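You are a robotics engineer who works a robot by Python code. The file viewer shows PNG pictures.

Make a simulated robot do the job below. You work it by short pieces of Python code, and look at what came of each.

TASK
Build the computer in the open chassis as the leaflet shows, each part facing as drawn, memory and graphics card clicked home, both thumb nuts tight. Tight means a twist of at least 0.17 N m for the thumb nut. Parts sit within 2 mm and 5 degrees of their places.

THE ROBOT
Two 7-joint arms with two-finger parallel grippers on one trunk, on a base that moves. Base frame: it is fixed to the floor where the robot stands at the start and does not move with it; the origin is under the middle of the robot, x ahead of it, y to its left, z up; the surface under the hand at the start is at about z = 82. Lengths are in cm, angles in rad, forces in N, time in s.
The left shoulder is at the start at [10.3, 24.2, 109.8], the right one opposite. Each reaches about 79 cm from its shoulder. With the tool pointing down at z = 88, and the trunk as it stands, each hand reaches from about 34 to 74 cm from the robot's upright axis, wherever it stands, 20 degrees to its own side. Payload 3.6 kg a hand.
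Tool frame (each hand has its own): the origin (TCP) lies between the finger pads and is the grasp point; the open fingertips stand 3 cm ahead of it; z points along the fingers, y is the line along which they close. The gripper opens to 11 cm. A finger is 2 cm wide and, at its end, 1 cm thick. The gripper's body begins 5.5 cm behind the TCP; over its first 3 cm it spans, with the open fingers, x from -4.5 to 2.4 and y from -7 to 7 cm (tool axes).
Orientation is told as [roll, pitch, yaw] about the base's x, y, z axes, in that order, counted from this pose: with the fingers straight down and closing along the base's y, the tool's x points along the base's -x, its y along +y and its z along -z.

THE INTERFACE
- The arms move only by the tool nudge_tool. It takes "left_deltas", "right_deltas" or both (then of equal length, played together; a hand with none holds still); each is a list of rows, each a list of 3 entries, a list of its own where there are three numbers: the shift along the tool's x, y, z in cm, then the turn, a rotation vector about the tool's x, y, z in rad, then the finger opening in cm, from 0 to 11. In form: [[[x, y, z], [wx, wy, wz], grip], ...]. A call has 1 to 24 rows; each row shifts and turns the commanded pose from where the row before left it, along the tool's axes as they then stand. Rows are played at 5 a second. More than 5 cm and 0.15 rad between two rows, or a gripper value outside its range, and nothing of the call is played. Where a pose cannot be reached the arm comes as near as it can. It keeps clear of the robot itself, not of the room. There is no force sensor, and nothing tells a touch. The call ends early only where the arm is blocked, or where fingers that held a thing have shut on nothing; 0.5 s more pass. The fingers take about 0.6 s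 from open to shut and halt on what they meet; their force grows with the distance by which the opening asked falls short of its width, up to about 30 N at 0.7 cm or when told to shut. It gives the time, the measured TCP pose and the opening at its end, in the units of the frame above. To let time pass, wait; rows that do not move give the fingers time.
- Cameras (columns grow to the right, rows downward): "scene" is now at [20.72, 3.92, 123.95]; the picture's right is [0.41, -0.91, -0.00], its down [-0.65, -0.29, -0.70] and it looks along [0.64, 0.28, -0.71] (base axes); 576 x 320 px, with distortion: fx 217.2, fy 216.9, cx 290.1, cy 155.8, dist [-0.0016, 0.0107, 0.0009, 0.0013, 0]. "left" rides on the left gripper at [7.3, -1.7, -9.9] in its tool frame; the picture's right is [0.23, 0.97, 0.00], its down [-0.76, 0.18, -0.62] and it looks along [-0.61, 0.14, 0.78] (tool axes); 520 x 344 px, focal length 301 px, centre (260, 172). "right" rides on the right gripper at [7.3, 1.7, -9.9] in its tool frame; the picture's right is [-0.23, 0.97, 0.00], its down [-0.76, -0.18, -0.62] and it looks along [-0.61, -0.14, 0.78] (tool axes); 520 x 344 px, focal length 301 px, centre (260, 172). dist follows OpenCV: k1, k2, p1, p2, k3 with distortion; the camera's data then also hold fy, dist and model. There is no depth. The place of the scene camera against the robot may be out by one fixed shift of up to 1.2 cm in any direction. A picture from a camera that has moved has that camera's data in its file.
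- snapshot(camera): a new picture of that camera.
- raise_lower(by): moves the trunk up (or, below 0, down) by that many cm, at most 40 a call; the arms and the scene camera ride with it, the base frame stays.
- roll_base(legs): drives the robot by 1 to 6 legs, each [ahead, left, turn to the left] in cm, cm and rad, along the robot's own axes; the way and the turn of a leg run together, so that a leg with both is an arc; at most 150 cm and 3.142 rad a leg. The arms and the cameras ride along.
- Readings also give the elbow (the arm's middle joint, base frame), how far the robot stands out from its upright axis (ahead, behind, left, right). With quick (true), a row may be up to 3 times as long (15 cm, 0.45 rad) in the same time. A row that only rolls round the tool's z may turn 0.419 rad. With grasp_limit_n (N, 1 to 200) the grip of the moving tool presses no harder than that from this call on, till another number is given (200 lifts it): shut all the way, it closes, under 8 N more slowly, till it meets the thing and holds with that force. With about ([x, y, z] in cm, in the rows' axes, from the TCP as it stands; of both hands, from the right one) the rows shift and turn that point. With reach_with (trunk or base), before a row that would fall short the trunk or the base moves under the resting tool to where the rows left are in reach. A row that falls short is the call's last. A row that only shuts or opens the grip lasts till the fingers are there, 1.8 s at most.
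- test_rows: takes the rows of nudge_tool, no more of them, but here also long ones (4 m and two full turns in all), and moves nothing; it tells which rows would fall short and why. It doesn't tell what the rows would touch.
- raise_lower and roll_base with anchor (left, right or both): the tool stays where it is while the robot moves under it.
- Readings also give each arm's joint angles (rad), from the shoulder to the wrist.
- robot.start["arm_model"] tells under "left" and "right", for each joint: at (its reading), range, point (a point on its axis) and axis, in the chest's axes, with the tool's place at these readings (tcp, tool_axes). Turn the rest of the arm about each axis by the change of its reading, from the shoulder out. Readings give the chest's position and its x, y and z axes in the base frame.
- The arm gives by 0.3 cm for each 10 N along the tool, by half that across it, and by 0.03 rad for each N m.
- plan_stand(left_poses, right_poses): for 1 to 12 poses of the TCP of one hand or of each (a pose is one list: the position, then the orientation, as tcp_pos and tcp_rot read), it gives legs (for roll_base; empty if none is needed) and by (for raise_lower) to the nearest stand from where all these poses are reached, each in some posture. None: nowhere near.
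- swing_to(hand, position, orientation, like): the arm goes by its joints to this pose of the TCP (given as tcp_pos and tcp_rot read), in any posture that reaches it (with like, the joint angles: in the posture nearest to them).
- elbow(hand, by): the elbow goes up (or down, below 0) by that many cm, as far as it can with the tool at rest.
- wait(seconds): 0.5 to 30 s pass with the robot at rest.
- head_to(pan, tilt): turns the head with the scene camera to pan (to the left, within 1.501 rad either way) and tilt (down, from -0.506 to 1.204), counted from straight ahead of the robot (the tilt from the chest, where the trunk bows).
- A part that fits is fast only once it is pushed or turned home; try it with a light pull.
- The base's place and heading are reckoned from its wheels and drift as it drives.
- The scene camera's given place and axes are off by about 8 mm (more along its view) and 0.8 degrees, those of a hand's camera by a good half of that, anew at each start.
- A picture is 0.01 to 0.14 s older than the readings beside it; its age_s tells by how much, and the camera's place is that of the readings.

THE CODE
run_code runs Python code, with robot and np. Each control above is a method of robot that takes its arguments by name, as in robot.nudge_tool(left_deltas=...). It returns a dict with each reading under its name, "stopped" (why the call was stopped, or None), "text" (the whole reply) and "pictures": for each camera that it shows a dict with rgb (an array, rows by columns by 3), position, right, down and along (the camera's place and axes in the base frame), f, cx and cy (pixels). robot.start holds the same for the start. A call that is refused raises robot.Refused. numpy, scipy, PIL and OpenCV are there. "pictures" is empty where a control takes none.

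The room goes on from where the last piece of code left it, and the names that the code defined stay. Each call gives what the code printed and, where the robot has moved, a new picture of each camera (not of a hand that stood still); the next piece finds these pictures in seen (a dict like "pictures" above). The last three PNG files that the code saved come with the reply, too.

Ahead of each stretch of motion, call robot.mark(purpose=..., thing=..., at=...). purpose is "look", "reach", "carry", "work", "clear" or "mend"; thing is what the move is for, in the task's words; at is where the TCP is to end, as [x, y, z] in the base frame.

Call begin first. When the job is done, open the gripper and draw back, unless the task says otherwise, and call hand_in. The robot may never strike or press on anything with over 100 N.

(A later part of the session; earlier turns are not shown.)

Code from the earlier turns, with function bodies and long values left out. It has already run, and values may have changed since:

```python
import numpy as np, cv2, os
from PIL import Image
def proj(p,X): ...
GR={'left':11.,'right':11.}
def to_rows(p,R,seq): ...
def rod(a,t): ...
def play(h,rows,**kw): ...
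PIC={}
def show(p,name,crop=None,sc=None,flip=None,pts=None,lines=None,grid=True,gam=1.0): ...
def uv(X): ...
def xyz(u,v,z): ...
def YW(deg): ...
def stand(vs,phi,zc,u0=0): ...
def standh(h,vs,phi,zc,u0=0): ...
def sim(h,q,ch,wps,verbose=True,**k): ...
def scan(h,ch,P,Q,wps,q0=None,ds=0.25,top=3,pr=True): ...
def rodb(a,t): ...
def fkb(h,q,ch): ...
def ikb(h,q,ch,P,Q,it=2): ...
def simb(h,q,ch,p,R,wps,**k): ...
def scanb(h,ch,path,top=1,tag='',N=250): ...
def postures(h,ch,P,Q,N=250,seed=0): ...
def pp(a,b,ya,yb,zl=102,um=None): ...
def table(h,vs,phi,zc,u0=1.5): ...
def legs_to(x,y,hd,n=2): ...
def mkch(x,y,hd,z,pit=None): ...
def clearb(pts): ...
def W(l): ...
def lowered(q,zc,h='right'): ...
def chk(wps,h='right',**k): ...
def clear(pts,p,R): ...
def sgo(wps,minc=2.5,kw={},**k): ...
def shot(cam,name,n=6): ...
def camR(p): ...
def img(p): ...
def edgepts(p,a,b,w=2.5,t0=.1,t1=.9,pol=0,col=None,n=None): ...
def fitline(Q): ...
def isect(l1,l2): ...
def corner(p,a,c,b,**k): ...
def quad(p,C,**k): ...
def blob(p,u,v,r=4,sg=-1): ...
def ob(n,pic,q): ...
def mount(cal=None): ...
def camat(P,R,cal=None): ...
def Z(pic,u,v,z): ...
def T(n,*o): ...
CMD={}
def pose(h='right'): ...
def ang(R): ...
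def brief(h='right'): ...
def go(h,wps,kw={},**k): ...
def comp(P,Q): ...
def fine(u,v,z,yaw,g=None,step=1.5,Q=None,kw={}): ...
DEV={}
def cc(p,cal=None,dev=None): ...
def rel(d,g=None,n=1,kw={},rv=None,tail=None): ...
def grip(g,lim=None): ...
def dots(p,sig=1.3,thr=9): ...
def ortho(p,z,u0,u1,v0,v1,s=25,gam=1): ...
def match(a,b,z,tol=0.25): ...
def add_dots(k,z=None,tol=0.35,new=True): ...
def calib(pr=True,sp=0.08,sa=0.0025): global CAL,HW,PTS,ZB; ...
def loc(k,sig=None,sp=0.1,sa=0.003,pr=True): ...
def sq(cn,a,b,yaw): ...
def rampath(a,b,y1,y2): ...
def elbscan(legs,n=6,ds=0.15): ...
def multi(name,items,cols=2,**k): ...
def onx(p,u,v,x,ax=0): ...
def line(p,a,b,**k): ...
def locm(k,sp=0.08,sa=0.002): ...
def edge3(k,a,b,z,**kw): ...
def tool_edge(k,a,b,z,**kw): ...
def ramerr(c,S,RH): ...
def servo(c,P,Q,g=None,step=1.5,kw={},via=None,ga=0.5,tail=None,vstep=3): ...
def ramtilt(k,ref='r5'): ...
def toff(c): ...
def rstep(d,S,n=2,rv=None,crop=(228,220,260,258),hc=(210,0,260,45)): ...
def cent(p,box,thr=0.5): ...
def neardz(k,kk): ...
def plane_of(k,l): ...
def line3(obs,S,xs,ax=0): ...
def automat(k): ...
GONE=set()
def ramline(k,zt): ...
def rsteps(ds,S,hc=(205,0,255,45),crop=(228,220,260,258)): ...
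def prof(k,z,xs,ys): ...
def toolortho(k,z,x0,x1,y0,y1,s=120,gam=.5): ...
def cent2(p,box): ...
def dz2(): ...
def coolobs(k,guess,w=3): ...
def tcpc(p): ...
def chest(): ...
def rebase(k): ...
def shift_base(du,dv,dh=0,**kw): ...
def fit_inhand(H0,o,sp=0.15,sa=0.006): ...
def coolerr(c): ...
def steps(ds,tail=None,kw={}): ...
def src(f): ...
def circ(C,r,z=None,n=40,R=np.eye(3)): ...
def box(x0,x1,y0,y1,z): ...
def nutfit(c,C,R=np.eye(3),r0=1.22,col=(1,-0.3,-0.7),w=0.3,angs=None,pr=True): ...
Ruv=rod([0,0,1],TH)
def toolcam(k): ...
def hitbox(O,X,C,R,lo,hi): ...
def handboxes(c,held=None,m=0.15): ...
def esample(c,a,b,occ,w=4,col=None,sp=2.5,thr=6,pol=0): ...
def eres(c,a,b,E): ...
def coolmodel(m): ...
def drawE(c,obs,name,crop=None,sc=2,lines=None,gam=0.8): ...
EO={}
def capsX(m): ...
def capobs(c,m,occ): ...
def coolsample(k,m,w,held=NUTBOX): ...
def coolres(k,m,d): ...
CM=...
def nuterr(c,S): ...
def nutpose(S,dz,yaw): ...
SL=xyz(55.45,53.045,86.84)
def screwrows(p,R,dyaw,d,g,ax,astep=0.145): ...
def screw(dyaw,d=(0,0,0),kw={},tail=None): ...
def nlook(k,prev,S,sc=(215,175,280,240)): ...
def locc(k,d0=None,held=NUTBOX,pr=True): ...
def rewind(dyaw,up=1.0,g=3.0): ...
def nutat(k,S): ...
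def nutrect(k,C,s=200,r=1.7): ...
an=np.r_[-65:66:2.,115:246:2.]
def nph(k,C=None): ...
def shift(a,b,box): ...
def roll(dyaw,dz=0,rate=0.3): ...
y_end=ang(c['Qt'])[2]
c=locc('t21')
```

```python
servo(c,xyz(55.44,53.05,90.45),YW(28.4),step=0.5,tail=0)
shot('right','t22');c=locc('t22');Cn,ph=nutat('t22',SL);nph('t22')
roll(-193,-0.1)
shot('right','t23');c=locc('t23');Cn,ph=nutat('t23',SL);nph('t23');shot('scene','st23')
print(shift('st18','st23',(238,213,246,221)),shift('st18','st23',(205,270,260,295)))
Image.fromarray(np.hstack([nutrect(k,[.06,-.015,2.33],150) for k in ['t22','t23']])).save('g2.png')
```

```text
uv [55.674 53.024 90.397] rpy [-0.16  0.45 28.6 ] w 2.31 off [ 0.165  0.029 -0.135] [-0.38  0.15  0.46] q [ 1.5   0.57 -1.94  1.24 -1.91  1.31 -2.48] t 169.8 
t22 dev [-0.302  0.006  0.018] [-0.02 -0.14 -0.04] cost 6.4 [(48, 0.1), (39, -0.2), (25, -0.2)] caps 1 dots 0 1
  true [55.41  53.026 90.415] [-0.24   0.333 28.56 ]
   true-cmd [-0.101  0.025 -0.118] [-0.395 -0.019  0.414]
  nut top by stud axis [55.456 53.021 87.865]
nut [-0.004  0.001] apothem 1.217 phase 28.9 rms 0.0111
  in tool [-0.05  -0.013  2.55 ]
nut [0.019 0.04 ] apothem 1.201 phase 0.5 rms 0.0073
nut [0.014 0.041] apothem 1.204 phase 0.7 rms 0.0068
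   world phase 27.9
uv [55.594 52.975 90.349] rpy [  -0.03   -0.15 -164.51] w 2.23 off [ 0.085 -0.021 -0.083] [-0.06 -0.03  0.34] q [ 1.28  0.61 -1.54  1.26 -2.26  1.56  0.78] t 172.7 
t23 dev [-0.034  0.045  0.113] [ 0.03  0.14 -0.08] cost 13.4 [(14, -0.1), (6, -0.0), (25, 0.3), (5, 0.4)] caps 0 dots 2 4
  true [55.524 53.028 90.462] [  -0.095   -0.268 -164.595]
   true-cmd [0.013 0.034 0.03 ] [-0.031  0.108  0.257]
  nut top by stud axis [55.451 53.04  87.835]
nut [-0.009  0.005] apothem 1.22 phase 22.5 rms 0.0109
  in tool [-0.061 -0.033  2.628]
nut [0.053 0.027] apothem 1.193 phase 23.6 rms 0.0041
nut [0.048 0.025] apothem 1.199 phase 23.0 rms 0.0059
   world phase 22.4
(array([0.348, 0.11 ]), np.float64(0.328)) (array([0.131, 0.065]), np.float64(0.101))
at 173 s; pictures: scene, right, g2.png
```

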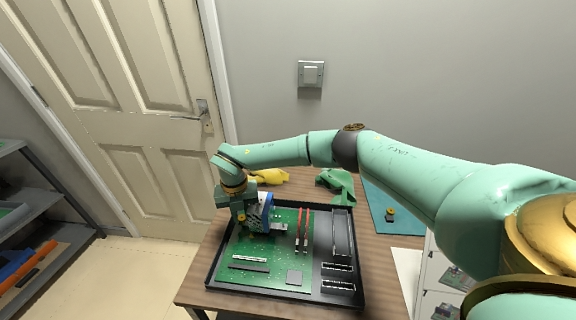

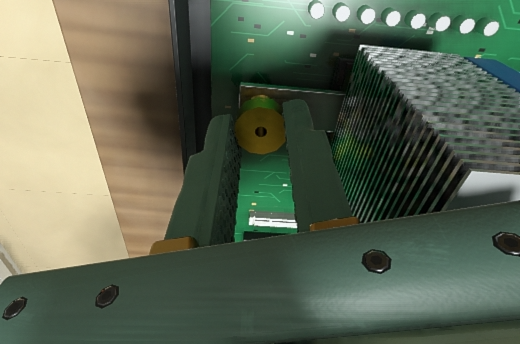

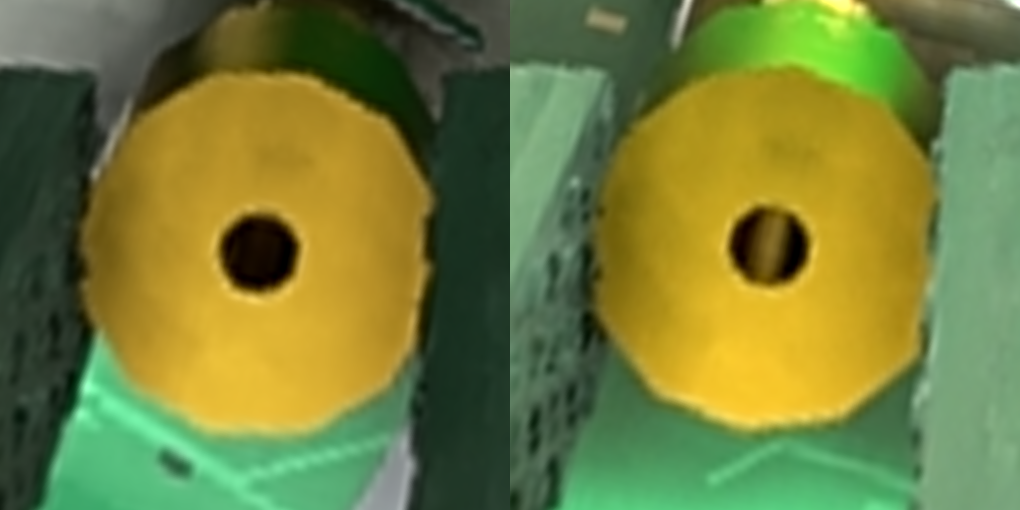

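```python
roll(-20,0,0.18)
shot('right','t24');c=locc('t24');Cn,ph=nutat('t24',SL);nph('t24')
```

```text
uv [55.537 52.989 90.406] rpy [  0.    -0.21 175.27] w 2.23 off [ 0.028 -0.007 -0.026] [-0.03  0.03  0.13] q [ 1.25  0.6  -1.49  1.25 -2.31  1.58  1.12] t 173.6 
t24 dev [-0.056  0.034 -0.079] [-0.07  0.09  0.05] cost 3.3 [(38, -0.0), (19, 0.1), (31, 0.1)] caps 0 dots 4 5
  true [55.457 53.003 90.328] [  0.086  -0.295 175.322]
   true-cmd [-0.053  0.005 -0.104] [-0.115  0.121  0.174]
  nut top by stud axis [55.44  53.011 87.785]
nut [-0.011  0.013] apothem 1.211 phase 2.8 rms 0.0096
  in tool [-0.016 -0.022  2.543]
nut [0.049 0.026] apothem 1.193 phase 23.3 rms 0.0043
nut [0.044 0.024] apothem 1.199 phase 23.4 rms 0.0054
   world phase 1.9
at 174 s; pictures: scene, right
```

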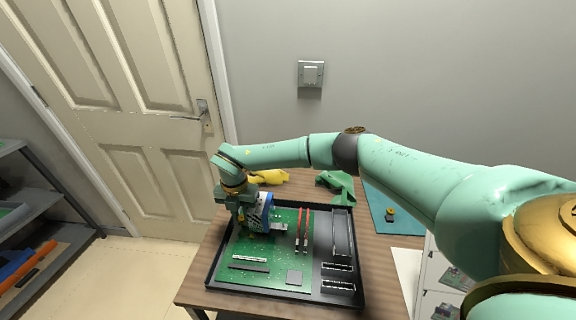

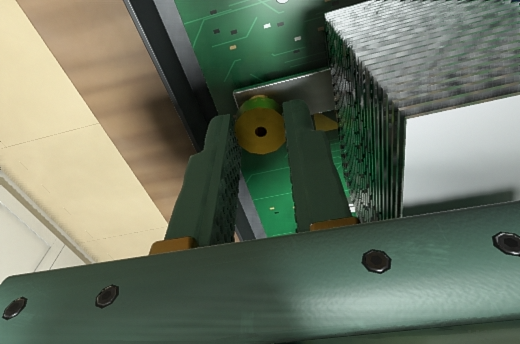

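```python
roll(-110,-0.08,0.3)
shot('right','t25');c=locc('t25');y_end=ang(c['Qt'])[2];print('expected world phase',(y_end-23.3)%30)
rewind(306.7,up=1.05)
shot('right','t26');c=locc('t26');Cn,ph=nutat('t26',SL)
shot('scene','st26');print(shift('st21','st26',(238,213,246,221)),shift('st21','st26',(205,270,260,295)))
multi('g1.png',[(PIC['st21'],(228,205,255,230),22),(PIC['st26'],(228,205,255,230),22)],gam=0.7)
```

```text
uv [55.727 53.072 90.337] rpy [-0.14 -0.03 65.35] w 2.23 off [ 0.218  0.076 -0.015] [-0.1  -0.3   0.21] q [ 1.08  0.57 -1.18  1.25 -2.59  1.78  2.9 ] t 175.5 
t25 dev [-0.263 -0.036 -0.002] [ 0.01  0.08 -0.02] cost 6.9 [(11, 0.1), (27, -0.2), (81, 0.0)] caps 3 dots 1 1
  true [55.442 53.038 90.335] [-0.056  0.001 65.332]
   true-cmd [-0.069  0.039 -0.017] [-0.08  -0.222  0.184]
expected world phase 12.032093637293272
uv [55.69  52.927 91.292] rpy [ 0.01  0.14 12.53] w 3.05 off [ 0.18  -0.068 -0.111] [-0.07 -0.03  0.68] q [ 1.51  0.59 -1.92  1.27 -1.93  1.33 -2.2 ] t 179.4 
t26 dev [-0.258  0.083  0.01 ] [-0.01 -0.19 -0.03] cost 9.7 [(30, 0.1), (31, -0.3), (4, -0.0), (29, -0.3)] caps 1 dots 1 2
  true [55.481 53.007 91.301] [-0.042 -0.038 12.502]
   true-cmd [-0.029  0.01  -0.101] [-0.072 -0.224  0.654]
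  nut top by stud axis [55.449 52.962 87.8  ]
nut [-0.011  0.005] apothem 1.219 phase 12.0 rms 0.0066
  in tool [ 0.052 -0.028  3.501]
(array([0.038, 0.042]), np.float64(0.186)) (array([ 0.037, -0.048]), np.float64(0.099))
at 179 s; pictures: scene, right, g1.png
```

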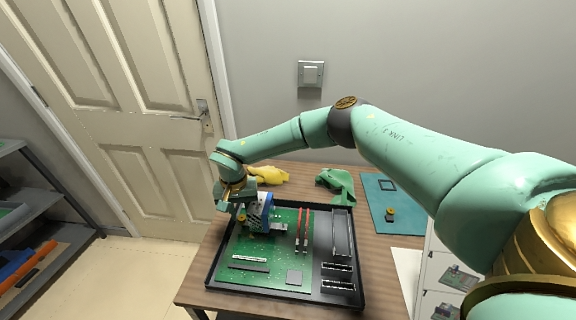

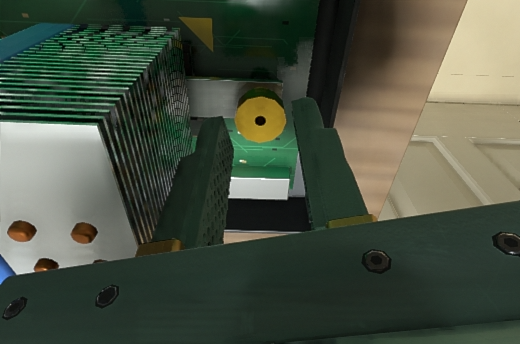

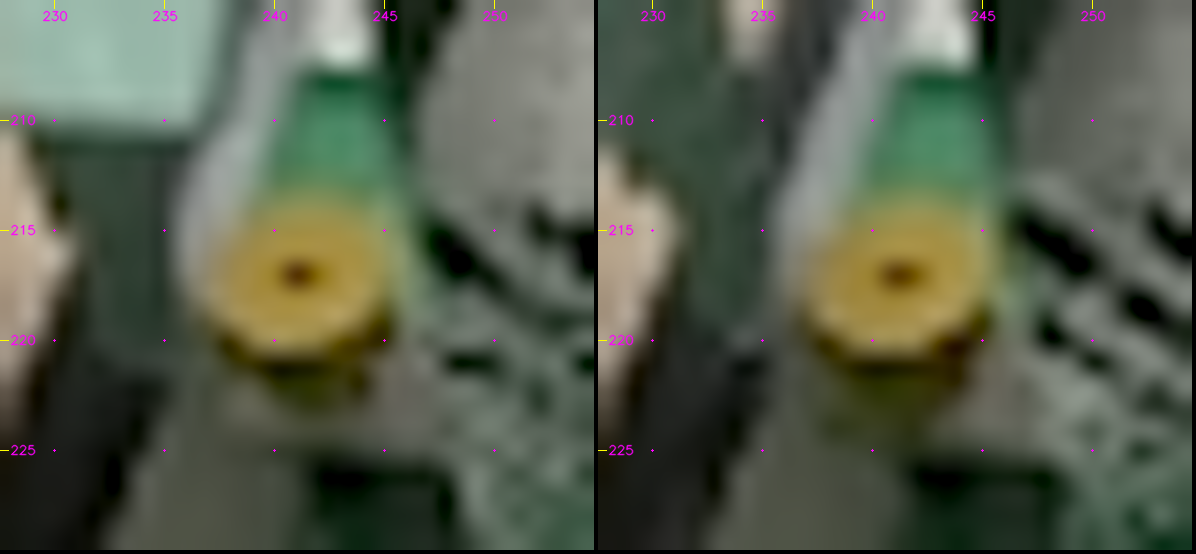

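```python
servo(c,xyz(55.45,53.02,90.42),YW(12.0),step=0.5,tail=0)
shot('right','t27');c=locc('t27');Cn,ph=nutat('t27',SL);nph('t27')
roll(-193,-0.12)
shot('right','t28');c=locc('t28');Cn,ph=nutat('t28',SL);nph('t28');shot('scene','st28')
Image.fromarray(np.hstack([nutrect(k,[.06,-.015,2.33],150) for k in ['t27','t28']])).save('g2.png')
```

```text
uv [55.564 53.015 90.556] rpy [ 0.12  0.24 12.12] w 2.32 off [0.085 0.007 0.035] [0.02 0.15 0.45] q [ 1.49  0.58 -1.92  1.26 -1.93  1.32 -2.19] t 180.7 
t27 dev [-0.165 -0.081 -0.129] [ 0.   -0.08 -0.03] cost 2.3 [(22, 0.0), (29, -0.0), (24, -0.1)] caps 0 dots 1 1
  true [55.421 52.934 90.427] [ 0.102  0.16  12.098]
   true-cmd [-0.054 -0.077 -0.095] [0.022 0.069 0.425]
  nut top by stud axis [55.448 52.932 87.78 ]
nut [0.001 0.01 ] apothem 1.211 phase 11.0 rms 0.0118
  in tool [-0.037 -0.003  2.647]
nut [0.087 0.058] apothem 1.186 phase 1.5 rms 0.0067
nut [0.082 0.06 ] apothem 1.189 phase 1.3 rms 0.0065
   world phase 10.8
uv [55.64  53.004 90.534] rpy [  0.16   0.01 178.81] w 2.27 off [ 0.162 -0.004  0.133] [-0.21 -0.11  0.13] q [ 1.28  0.6  -1.54  1.25 -2.27  1.56  1.07] t 183.5 
t28 dev [-0.083  0.032 -0.122] [-0.08  0.03  0.11] cost 7.1 [(27, 0.0), (19, 0.0), (26, 0.2)] caps 0 dots 4 4
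  true [55.55  53.015 90.412] [  0.239  -0.02  178.914]
   true-cmd [0.071 0.011 0.011] [-0.289 -0.094  0.241]
  nut top by stud axis [55.445 53.021 87.715]
nut [-0.013  0.006] apothem 1.212 phase 22.8 rms 0.0106
  in tool [-0.116 -0.02   2.697]
nut [0.039 0.045] apothem 1.181 phase 5.1 rms 0.0048
nut [0.033 0.046] apothem 1.185 phase 4.9 rms 0.0062
   world phase 24.0
at 183 s; pictures: scene, right, g2.png
```

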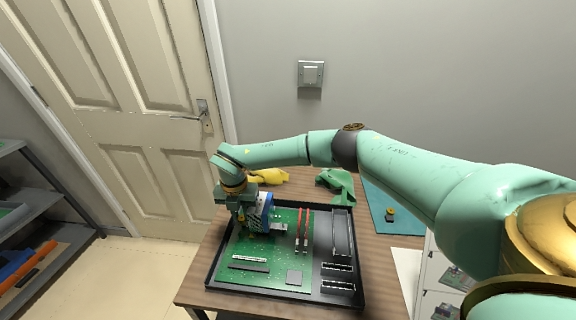

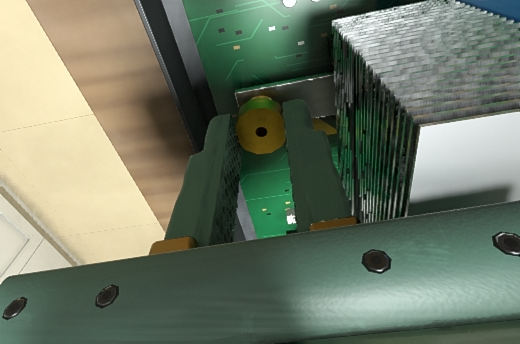

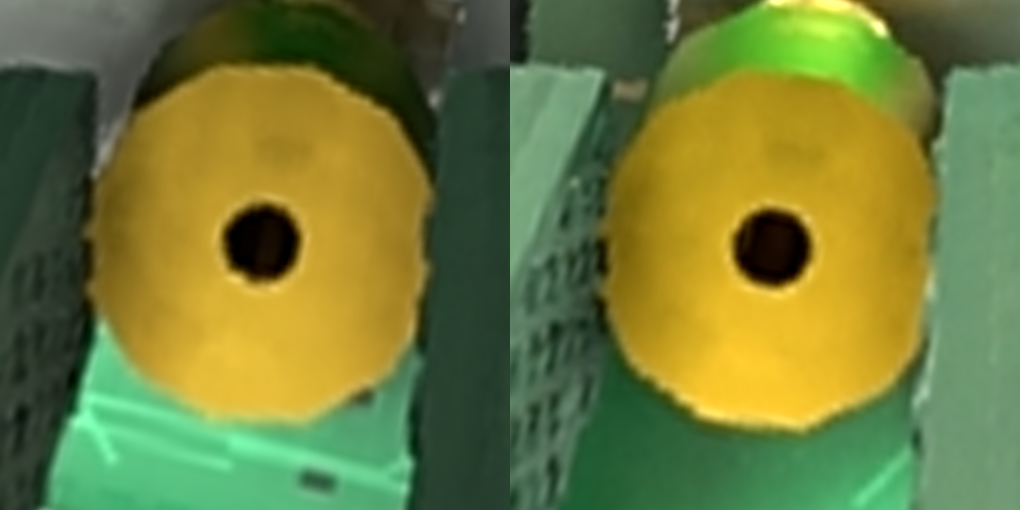

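```python
roll(-14,0,0.15)
shot('right','t29');c=locc('t29',pr=False);nph('t29')
```

```text
uv [55.68  53.042 90.477] rpy [  0.18   0.14 164.86] w 2.27 off [0.201 0.034 0.076] [-0.26 -0.19  0.18] q [ 1.26  0.6  -1.51  1.25 -2.3   1.58  1.3 ] t 184.2 
nut [0.043 0.048] apothem 1.183 phase 5.7 rms 0.0066
nut [0.037 0.047] apothem 1.187 phase 5.8 rms 0.0076
   world phase 9.1
at 184 s; pictures: scene, right
```

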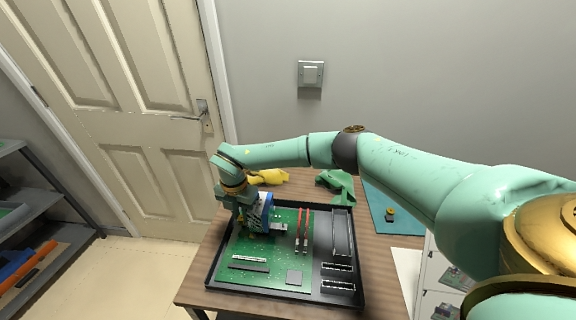

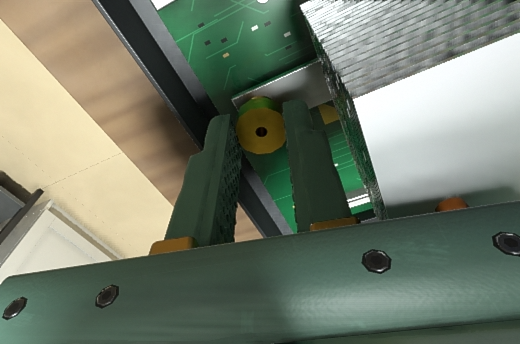

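```python
roll(-100,-0.05,0.3)
shot('right','t30');c=locc('t30');y_end=ang(c['Qt'])[2];print('expected world phase',(y_end-6)%30)
rewind(324,up=1.05)
shot('right','t31');c=locc('t31');Cn,ph=nutat('t31',SL)
shot('scene','st31');print(shift('st26','st31',(238,213,246,221)),shift('st26','st31',(205,270,260,295)))
multi('g1.png',[(PIC['st26'],(228,205,255,230),22),(PIC['st31'],(228,205,255,230),22)],gam=0.7)
```

```text
uv [55.545 53.102 90.377] rpy [-0.09  0.12 64.85] w 2.25 off [0.067 0.094 0.026] [-0.22 -0.13  0.18] q [ 1.09  0.57 -1.2   1.26 -2.57  1.77  2.91] t 185.9 
t30 dev [-0.139 -0.143  0.028] [-0.03  0.01  0.1 ] cost 5.5 [(12, -0.0), (31, -0.0), (78, -0.0)] caps 3 dots 1 1
  true [55.405 52.951 90.406] [-0.097  0.151 64.948]
   true-cmd [-0.07  -0.061  0.054] [-0.238 -0.132  0.275]
expected world phase 28.947789379927244
uv [55.491 53.018 91.4  ] rpy [-0.06 -0.07 29.14] w 3.05 off [ 0.012  0.01  -0.001] [-0.08 -0.19  0.46] q [ 1.53  0.58 -1.95  1.28 -1.91  1.31 -2.48] t 189.8 
t31 dev [-0.133  0.09   0.045] [ 0.01 -0.1  -0.07] cost 4.0 [(44, 0.0), (47, 0.0), (10, 0.2), (29, -0.2)] caps 2 dots 0 1
  true [55.385 53.109 91.446] [-0.109 -0.158 29.064]
   true-cmd [-0.099  0.096  0.045] [-0.061 -0.298  0.391]
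  nut top by stud axis [55.455 53.024 87.725]
nut [-0.002  0.002] apothem 1.226 phase 28.4 rms 0.0066
  in tool [-0.009 -0.099  3.721]
(array([-0.076,  0.107]), np.float64(0.308)) (array([-0.034, -0.023]), np.float64(0.096))
at 190 s; pictures: scene, right, g1.png
```

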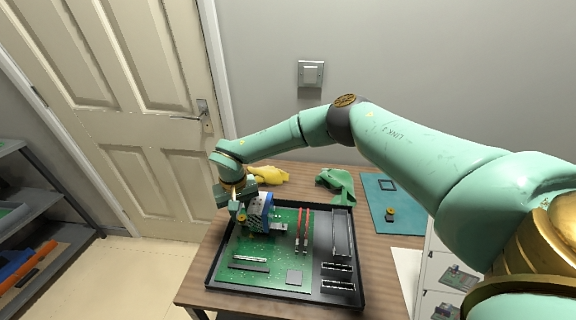

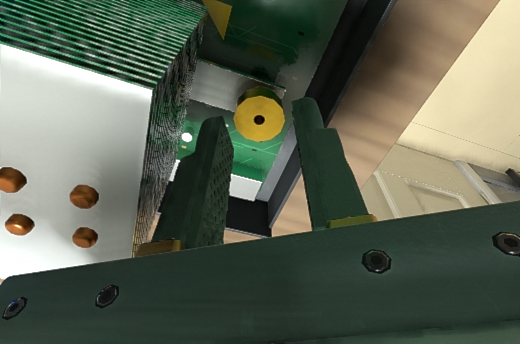

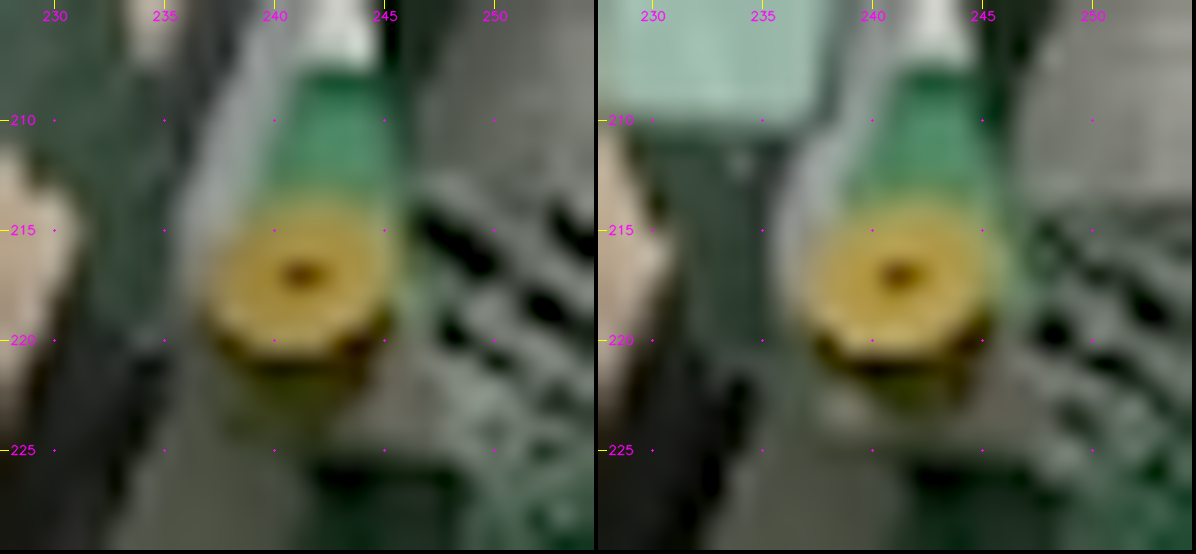

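```python
A=PTS['nutA']
ls=[(circ(A,0.8,82.67),(255,0,0)),(circ(A,0.75,82.55),(0,255,255)),(circ(A,0.8,83.3),(255,0,0))]
multi('g1.png',[('r2',(25,170,80,215),13),('r4',(30,162,85,207),13)],cols=2,gam=0.6,lines=ls)
ls=[(circ(xyz(55.45,53.02,0),0.8,85.51),(255,0,0))]
multi('g2.png',[('t28',(230,75,295,125),11),('t31',(230,65,295,115),11),('t13',(230,70,295,120),11),('t23',(230,75,295,125),11)],cols=2,gam=0.6,lines=ls)
for k in('t4','t28','t9','t13','t14'):
    c=cc(k);E,_=coolmodel(CM);print(k,np.round(proj(c,np.array([E[4][1],E[5][1]])),1).tolist())
T('far corner',('t13',261,76.5),('t9',279.5,82),('t14',238.5,85.5))
T('near corner',('t4',279.5,71.5),('t9',237.5,87),('t13',231.5,106.5))
```

```text
t4 [[269.6, 103.6], [279.8, 71.0]]
t28 [[232.4, 92.8], [242.4, 130.1]]
t9 [[279.5, 79.7], [236.3, 86.9]]
t13 [[260.1, 74.9], [229.8, 104.2]]
t14 [[236.9, 85.3], [237.2, 124.4]]
far corner [56.675 54.089 85.547] [[0.3, 0.0], [0.1, -0.4], [0.1, 0.3]]
near corner [54.525 54.244 85.581] [[-0.5, 0.2], [-0.5, 1.2], [-0.8, -1.4]]
at 190 s; pictures: g1.png, g2.png
```

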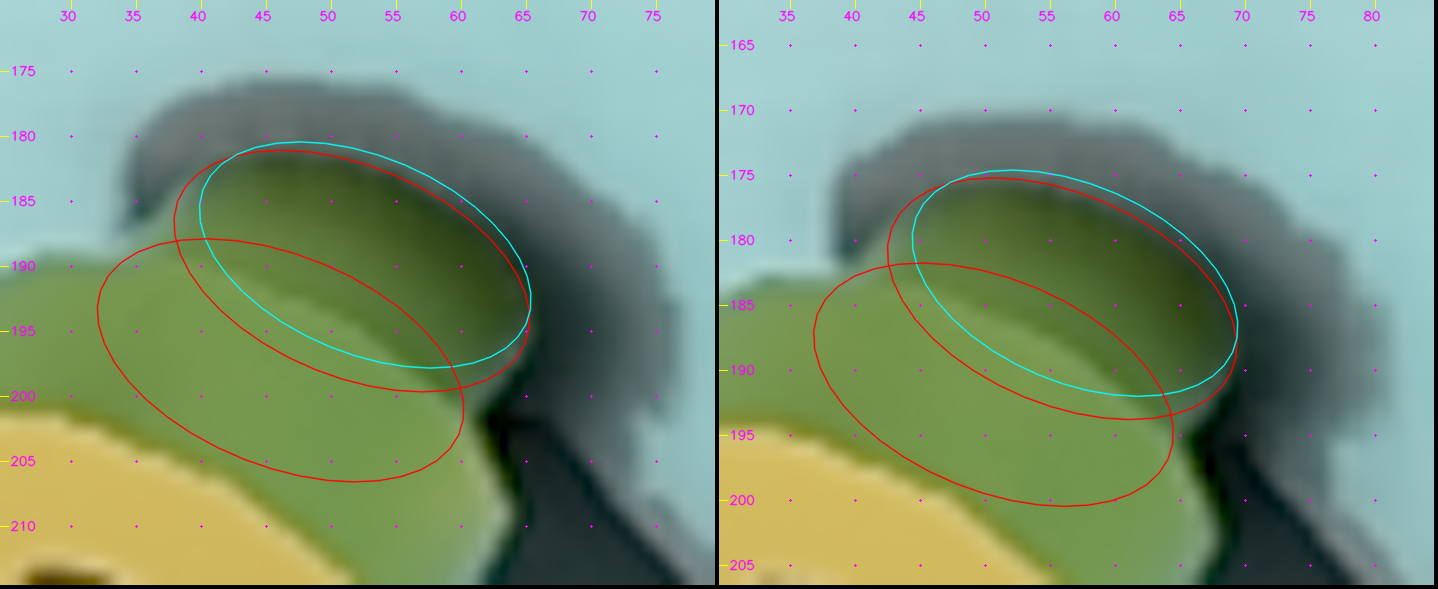

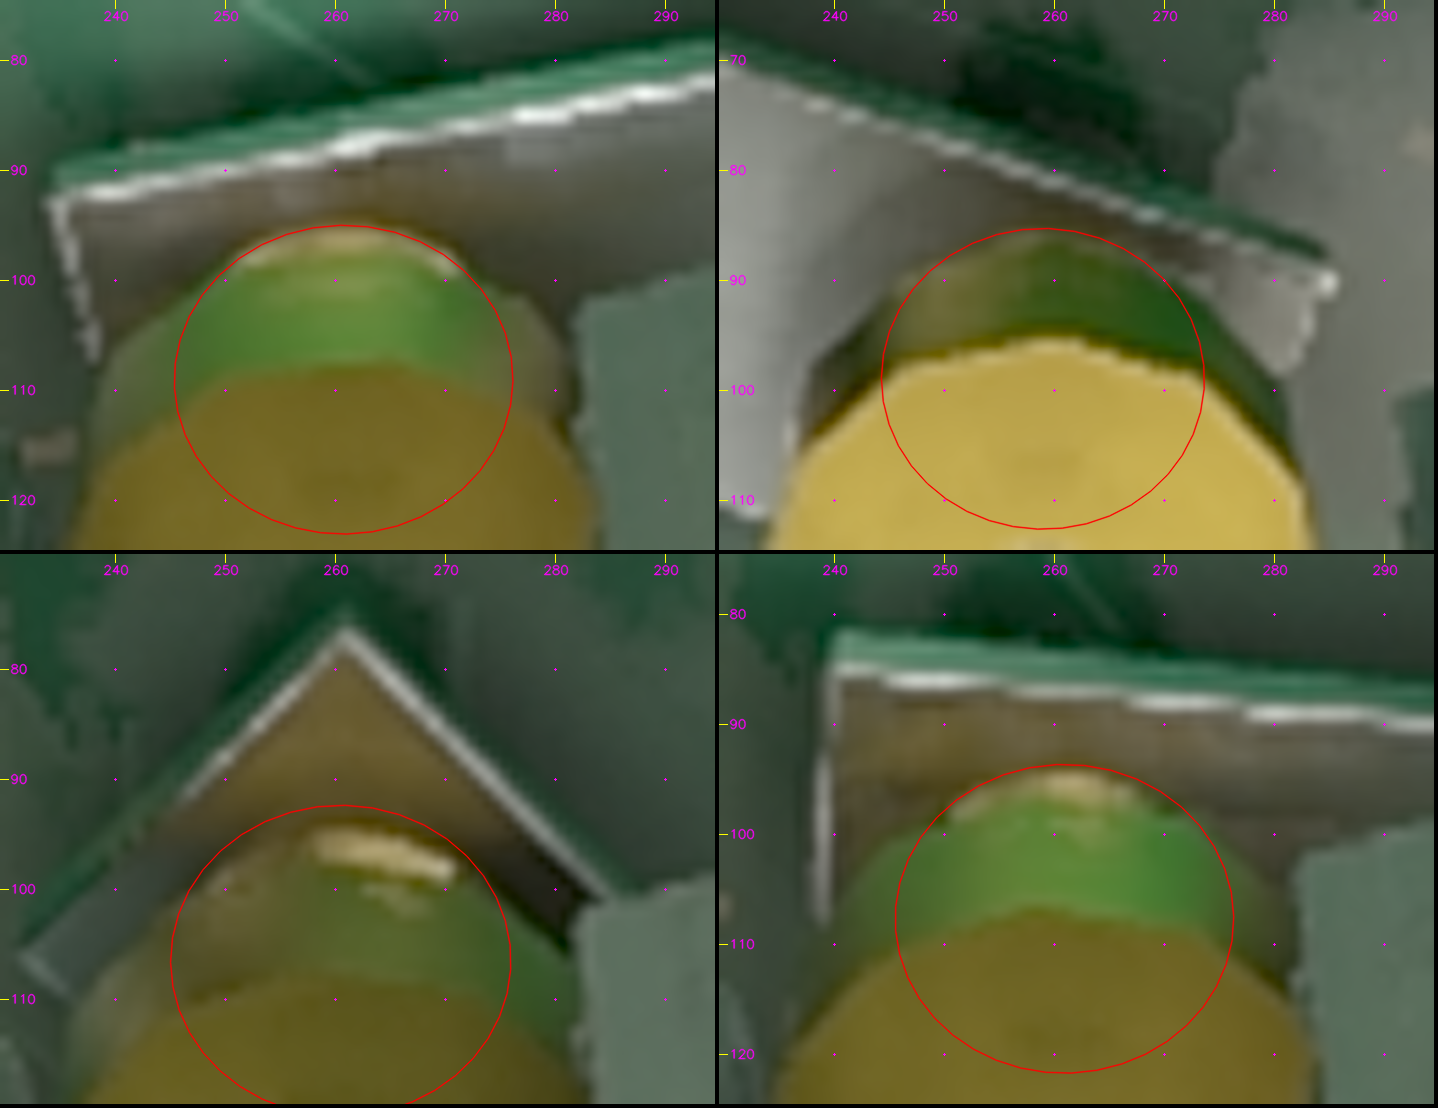

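```python
c=cc('t31')
servo(c,xyz(55.45,53.02,90.33),YW(28.4),step=0.5,tail=0)
shot('right','t32');c=locc('t32');Cn,ph=nutat('t32',SL);nph('t32')
roll(-163,-0.1)
shot('right','t33');c=locc('t33');Cn,ph=nutat('t33',SL);nph('t33');shot('scene','st33')
Image.fromarray(np.hstack([nutrect(k,[.06,-.015,2.33],150) for k in ['t32','t33']])).save('g2.png')
```

```text
uv [55.596 53.018 90.387] rpy [ 0.06  0.16 28.39] w 2.32 off [0.053 0.099 0.102] [-0.07  0.02  0.19] q [ 1.51  0.57 -1.95  1.26 -1.91  1.3  -2.47] t 191.5 
t32 dev [-0.165 -0.042 -0.061] [-0.    0.07 -0.07] cost 3.6 [(48, -0.0), (37, -0.1), (23, -0.0)] caps 1 dots 0 1
  true [55.413 52.976 90.327] [ 0.087  0.226 28.324]
   true-cmd [-0.133  0.05   0.041] [-0.073  0.09   0.12 ]
  nut top by stud axis [55.464 52.994 87.755]
nut [-0.004  0.006] apothem 1.21 phase 0.5 rms 0.0098
  in tool [-0.063 -0.004  2.571]
nut [0.018 0.049] apothem 1.192 phase 28.3 rms 0.0072
nut [0.015 0.049] apothem 1.196 phase 29.0 rms 0.0065
   world phase 29.3
uv [55.636 52.857 90.277] rpy [  -0.12   -0.34 -134.05] w 2.41 off [ 0.092 -0.062  0.091] [-0.21  0.18  0.75] q [ 1.35  0.6  -1.67  1.25 -2.15  1.47  0.29] t 194.1 
t33 dev [-0.186  0.174 -0.005] [-0.03 -0.01  0.09] cost 4.1 [(5, 0.2), (9, 0.2)] caps 0 dots 6 8
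  true [55.452 53.024 90.271] [  -0.093   -0.354 -133.958]
   true-cmd [-0.097  0.101  0.086] [-0.251  0.159  0.838]
  nut top by stud axis [55.444 53.053 87.73 ]
nut [-0.014 -0.006] apothem 1.216 phase 15.0 rms 0.0086
  in tool [ 0.017 -0.028  2.541]
nut [0.079 0.021] apothem 1.196 phase 1.6 rms 0.0062
nut [0.073 0.022] apothem 1.202 phase 0.7 rms 0.0081
   world phase 15.3
at 194 s; pictures: scene, right, g2.png
```

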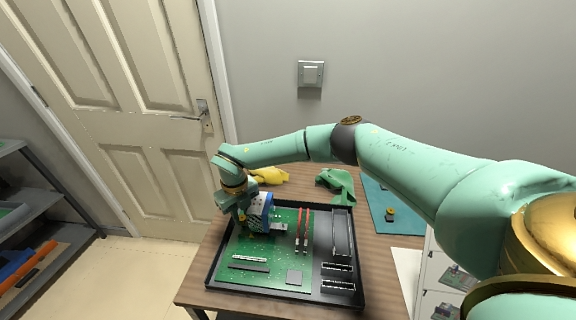

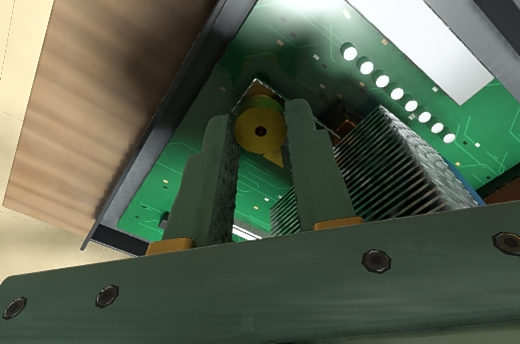

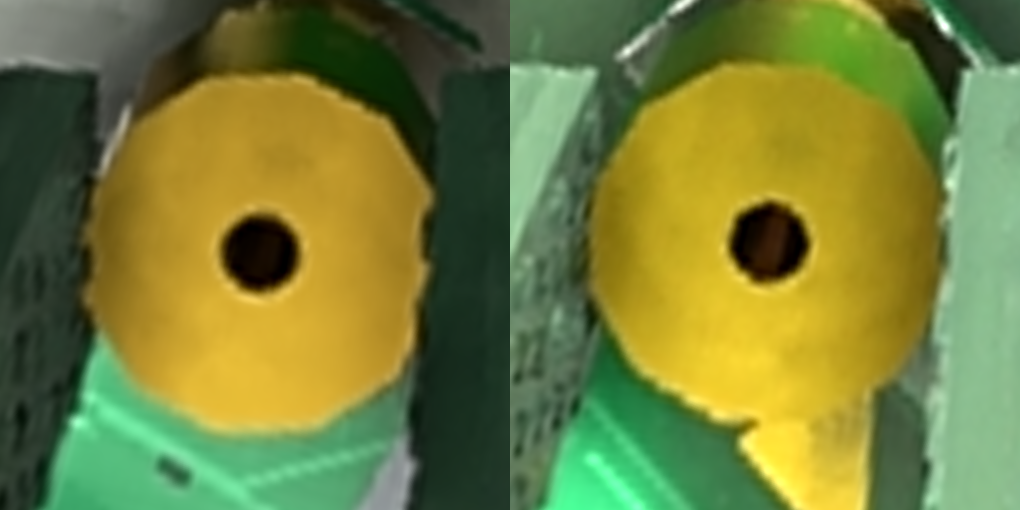

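```python
roll(-17,0,0.15)
shot('right','t34');c=locc('t34');Cn,ph=nutat('t34',SL);nph('t34')
Image.fromarray(np.hstack([nutrect(k,[.06,-.015,2.33],150) for k in ['t33','t34']])).save('g2.png')
```

```text
uv [55.505 53.066 90.238] rpy [  -0.16   -0.02 -151.51] w 2.31 off [-0.039  0.148  0.052] [ 0.07 -0.05  0.28] q [ 1.31  0.61 -1.6   1.26 -2.22  1.51  0.58] t 194.9 
t34 dev [ 0.002 -0.017  0.037] [-0.12  0.03 -0.  ] cost 15.0 [(11, -0.5), (6, 0.3)] caps 0 dots 4 4
  true [55.499 53.02  90.275] [  -0.073   -0.105 -151.517]
   true-cmd [-0.05   0.099  0.089] [-0.04  -0.017  0.278]
  nut top by stud axis [55.45  53.044 87.61 ]
nut [-0.025 -0.009] apothem 1.229 phase 13.0 rms 0.0075
  in tool [-0.053 -0.046  2.665]
nut [0.081 0.021] apothem 1.198 phase 14.2 rms 0.0044
nut [0.075 0.023] apothem 1.203 phase 14.0 rms 0.005
   world phase 14.5
at 195 s; pictures: scene, right, g2.png
```

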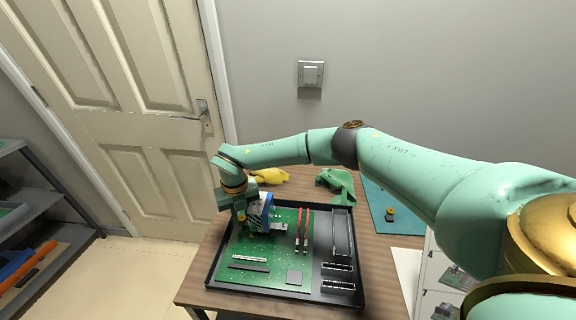

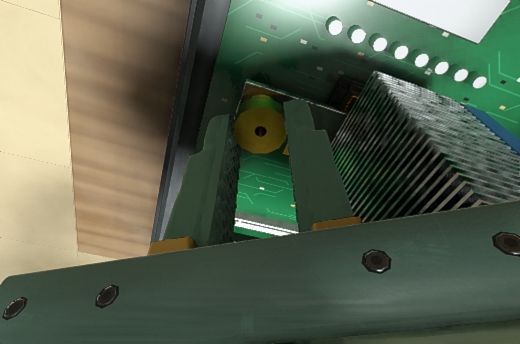

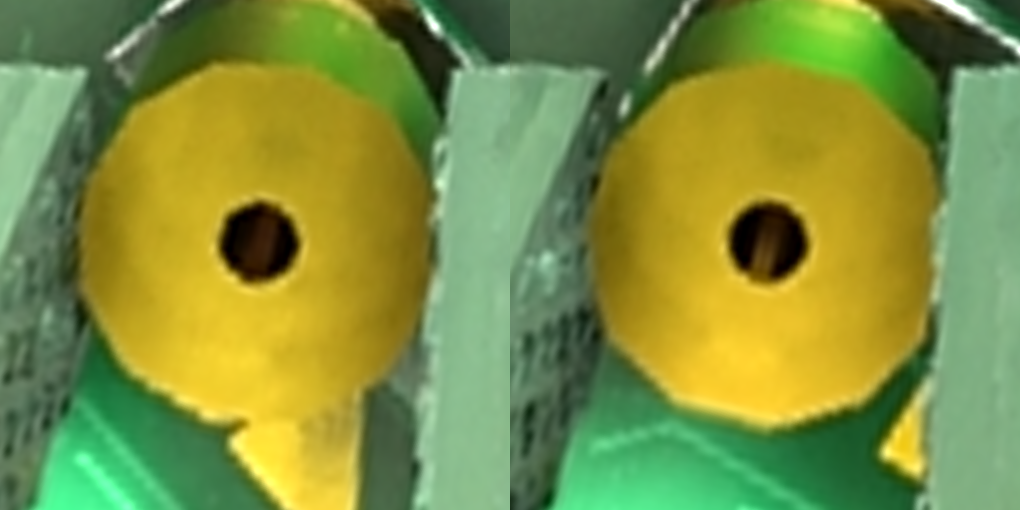

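```python
robot.mark(purpose='clear',thing='thumb nut',at=[float(x) for x in xyz(55.5,53.0,94)])
p,R=CMD['right'];seq=[(p+[0,0,1.2],R,3.0),(p+[0,0,3.6],R,3.0)];CMD['right']=seq[-1][:2]
play('right',[[[0,0,0],[0,0,0],3.0]]+to_rows(p,R,seq))
shot('right','t35');c=locc('t35');Cn,ph=nutat('t35',SL)
robot.mark(purpose='reach',thing='second thumb nut',at=[float(x) for x in xyz(64.12,6.43,87.25)])
sgo(W([(55.55,52.95,101.5,215,3.0),(58,42,101,235,3.6),(64.16,8,97,278,3.6),(64.16,6.36,93,281,3.6),(64.16,6.36,88.7,281,3.6,2.2)]),step=4.5)
shot('right','u1');p=PIC['u1'];c=cc('u1',dev=DEV['t2'])
ob('nutA','u1',blob(p,*proj(c,PTS['nutA'])[0],9));c=locm('u1',sp=0.2)
Cn,ap,ph=nutfit(c,PTS['nutA'],Ruv);print(uv(Cn),c['Qt'].T@(Cn-c['Pt']))
show(c,'g1.png',sc=2,lines=[circ(PTS['nutA'],1.22)])
```

```text
uv [55.667 52.847 93.612] rpy [  -0.05   -0.09 -151.64] w 2.99 off [ 0.123 -0.072 -0.173] [-0.06 -0.04  0.16] q [ 1.37  0.65 -1.6   1.33 -2.21  1.58  0.58] t 196.2 
t35 dev [-0.057 -0.061  0.09 ] [0.06 0.2  0.05] cost 14.4 [(39, -0.1), (12, -0.2), (11, 0.2), (24, 0.5), (8, 0.4)] caps 0 dots 4 5
  true [55.559 52.8   93.703] [  -0.189   -0.234 -151.585]
   true-cmd [ 0.021 -0.118 -0.083] [-0.008  0.154  0.21 ]
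  nut top by stud axis [55.454 53.026 87.695]
nut [-0.031  0.01 ] apothem 1.224 phase 14.4 rms 0.0061
  in tool [ 0.018 -0.252  6.009]
rows 15 clear 6.0 lim 0.50 err 0.00 dq 0.21 q [ 1.436  1.683 -2.068  1.538 -1.78   1.008 -1.372] elb [ 44.999  -4.809 126.298]
uv [64.64   6.405 88.694] rpy [  0.09  -0.05 -79.06] w 3.6 off [ 0.48   0.045 -0.006] [-0.03 -0.1  -0.06] q [ 1.42  1.67 -2.05  1.52 -1.77  1.01 -1.38] t 199.8 
u1 1 dev [-0.233  0.149 -0.074] [ 0.016  0.025 -0.   ] res [-0. -0.] 
  true [64.4    6.558 88.62 ] [  0.072  -0.032 -79.057]
nut [-0.002 -0.006] apothem 1.219 phase 11.3 rms 0.0033
[64.107  6.41  84.872] [-0.088 -0.32   3.748]
at 200 s; pictures: scene, right, g1.png
```

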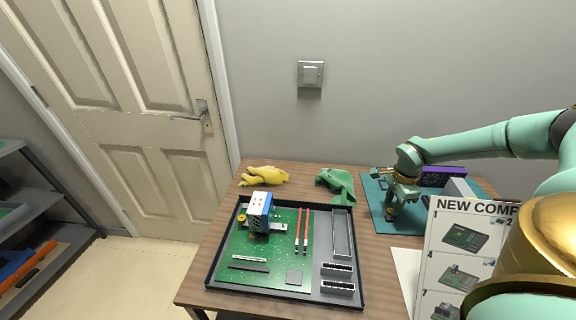

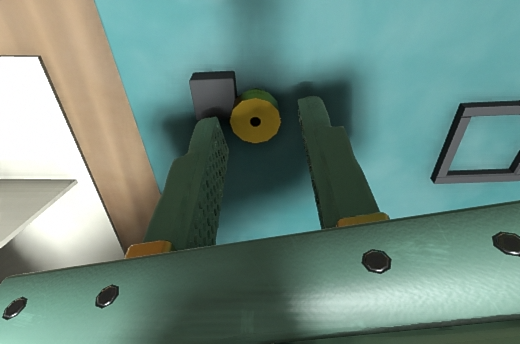

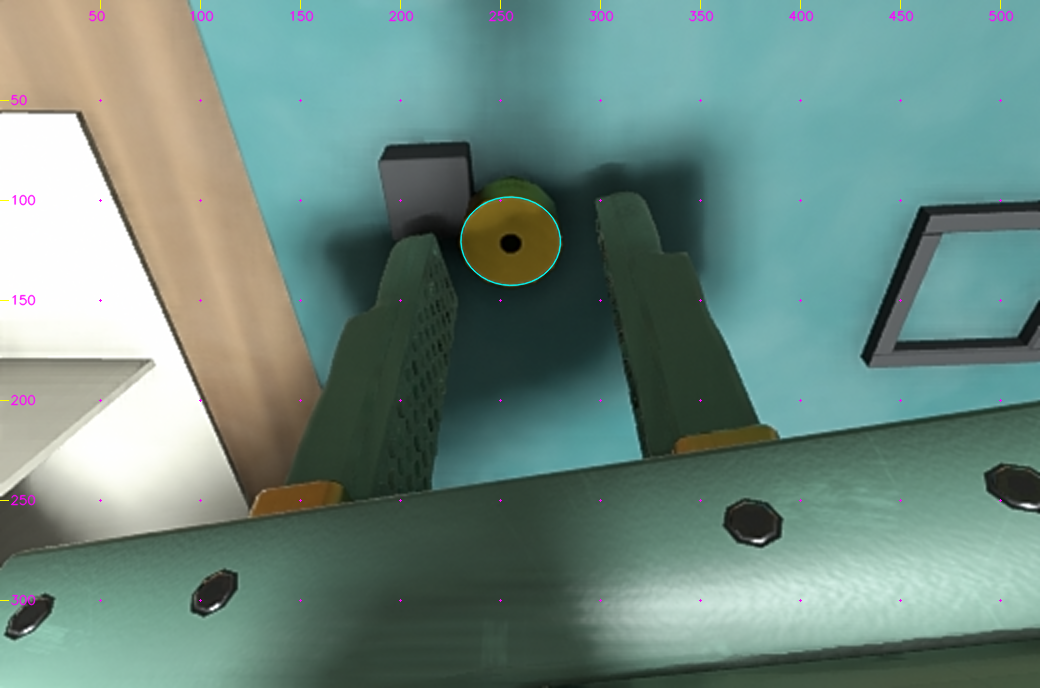

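```python
servo(c,xyz(64.11,6.42,87.25),YW(281.3),g=3.2,step=0.6,tail=0,kw=dict(grasp_limit_n=25))
shot('right','u2');Cn,ap,ph=nutfit(toolcam('u2'),np.array([0,0,2.38]),angs=an);print(Cn)
# height from the frame on the mat
p1,p2=PIC['u1'],PIC['u2']
C1=corner(p1,(510,102.5),(460,103.5),(436,178),w=3)
print(uv(cc('u2',dev=DEV['u1'])['Pt']))
show(cc('u2'),'g1.png',(100,40,360,200),5,gam=0.7)
```

```text
uv [64.223  6.445 87.336] rpy [  0.1    0.01 -78.45] w 2.38 off [0.353 0.223 0.006] [ 0.02 -0.13  0.22] q [ 1.39  1.65 -2.08  1.51 -1.74  0.94 -1.37] t 202.1 
nut [ 0.073 -0.004] apothem 1.211 phase 29.7 rms 0.0034
[ 0.073 -0.004  2.38 ]
[63.983  6.598 87.262]
at 202 s; pictures: scene, right, g1.png
```

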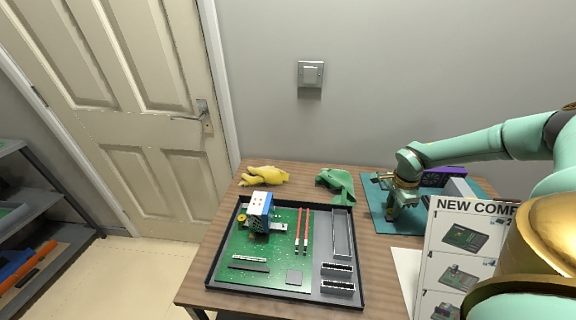

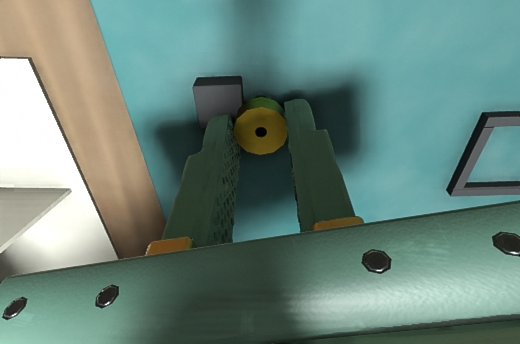

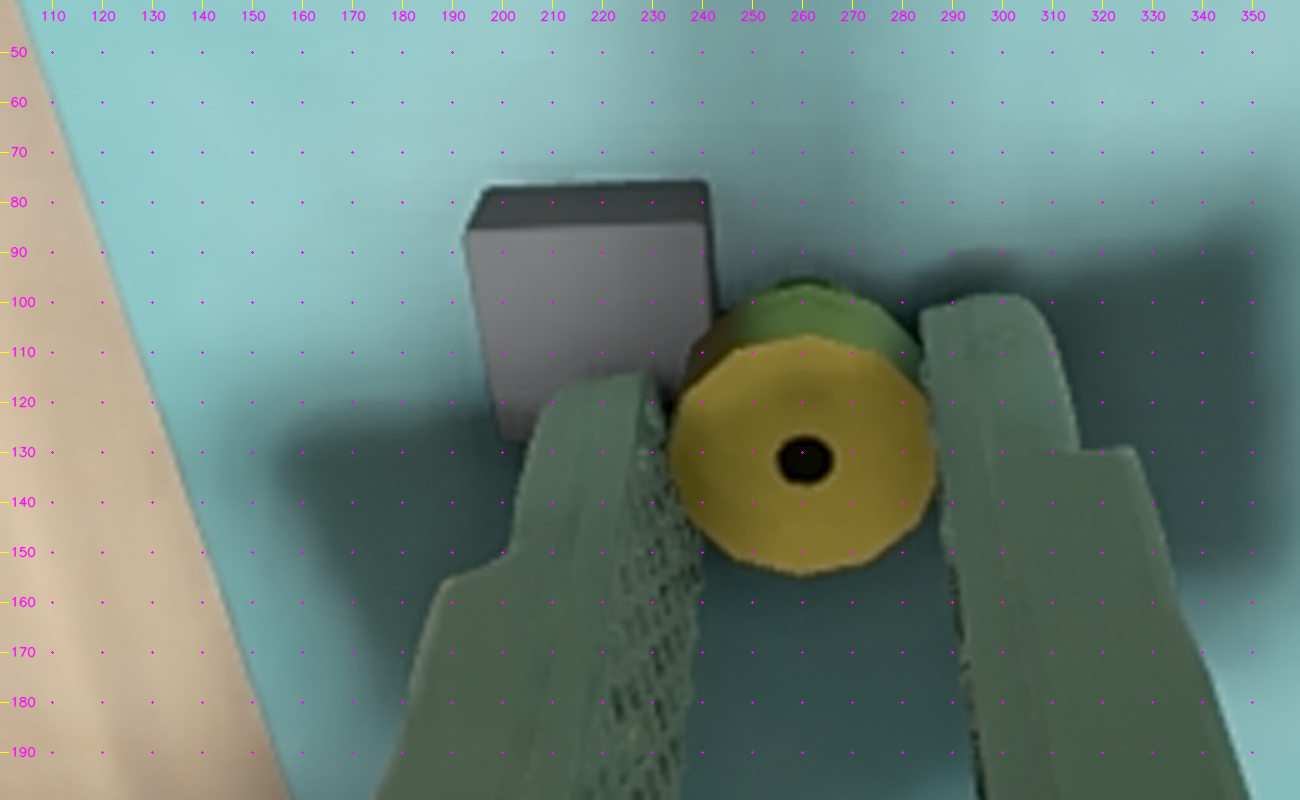

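```python
GONE.add('nutA') if isinstance(GONE,set) else GONE.append('nutA')
NH=np.array([0.05,-0.01,2.42])
def nuterr(c,S):
    b=c['Pt']+c['Qt']@(NH+[0,0,2.2]);print('  nut bottom - stud tip',uv(b-S),'nut top z',round((c['Pt']+c['Qt']@NH)[2],3))
def nutpose(S,dz,yaw):
    Q=YW(yaw);return S+[0,0,dz]-Q@(NH+[0,0,2.2]),Q
SR=xyz(54.857,40.634,86.84)
robot.mark(purpose='carry',thing='second thumb nut',at=[float(x) for x in xyz(54.86,40.63,90.5)])
wp=W([(63.9,6.25,94,286,None,3),(56,37,99.5,375),(55.0,40.5,98,385),(55.0,40.5,94.1,385,None,2.2)])
q=chk(wp,step=4.5);assert q[6]>-2.9
sgo(wp,step=4.5)
shot('right','u3');c=locc('u3');nuterr(c,SR)
Cn,ap,ph=nutfit(toolcam('u3'),np.array([0,0,2.42]),angs=an)
drawE(c,EO['u3'],'g1.png',(100,0,520,280),3,lines=[np.array(e) for e in coolmodel(CM)[0]])
show(c,'g2.png',(235,60,290,110),14,lines=[circ(SR,r,z) for r,z in((0.2,86.84),(0.35,85.54))])
```

```text
rows 17 clear 6.4 lim 0.57 err 0.00 dq 0.12 q [ 1.447  1.031 -1.766  1.774 -2.178  1.462 -2.381] elb [ 53.424  13.403 123.153]
rows 17 clear 6.4 lim 0.57 err 0.00 dq 0.12 q [ 1.447  1.031 -1.766  1.774 -2.178  1.462 -2.381] elb [ 53.424  13.403 123.153]
uv [55.193 40.723 94.122] rpy [-0.16  0.1  25.28] w 2.38 off [0.193 0.223 0.022] [-0.18  0.03  0.28] q [ 1.46  1.02 -1.78  1.76 -2.16  1.45 -2.39] t 206.0 
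u3 dev [-0.26  -0.019 -0.135] [-0.02  0.03 -0.02] cost 3.6 [(22, -0.0), (32, -0.0), (4, 0.2), (25, -0.4), (13, -0.1)] caps 0 dots 4 4
  true [54.926 40.699 93.986] [-0.161  0.134 25.263]
   true-cmd [-0.084  0.194 -0.114] [-0.205  0.043  0.263]
  nut bottom - stud tip [0.024 0.018 2.526] nut top z 91.566
nut [ 0.065 -0.002] apothem 1.209 phase 29.9 rms 0.0056
at 206 s; pictures: scene, right, g1.png, g2.png
```

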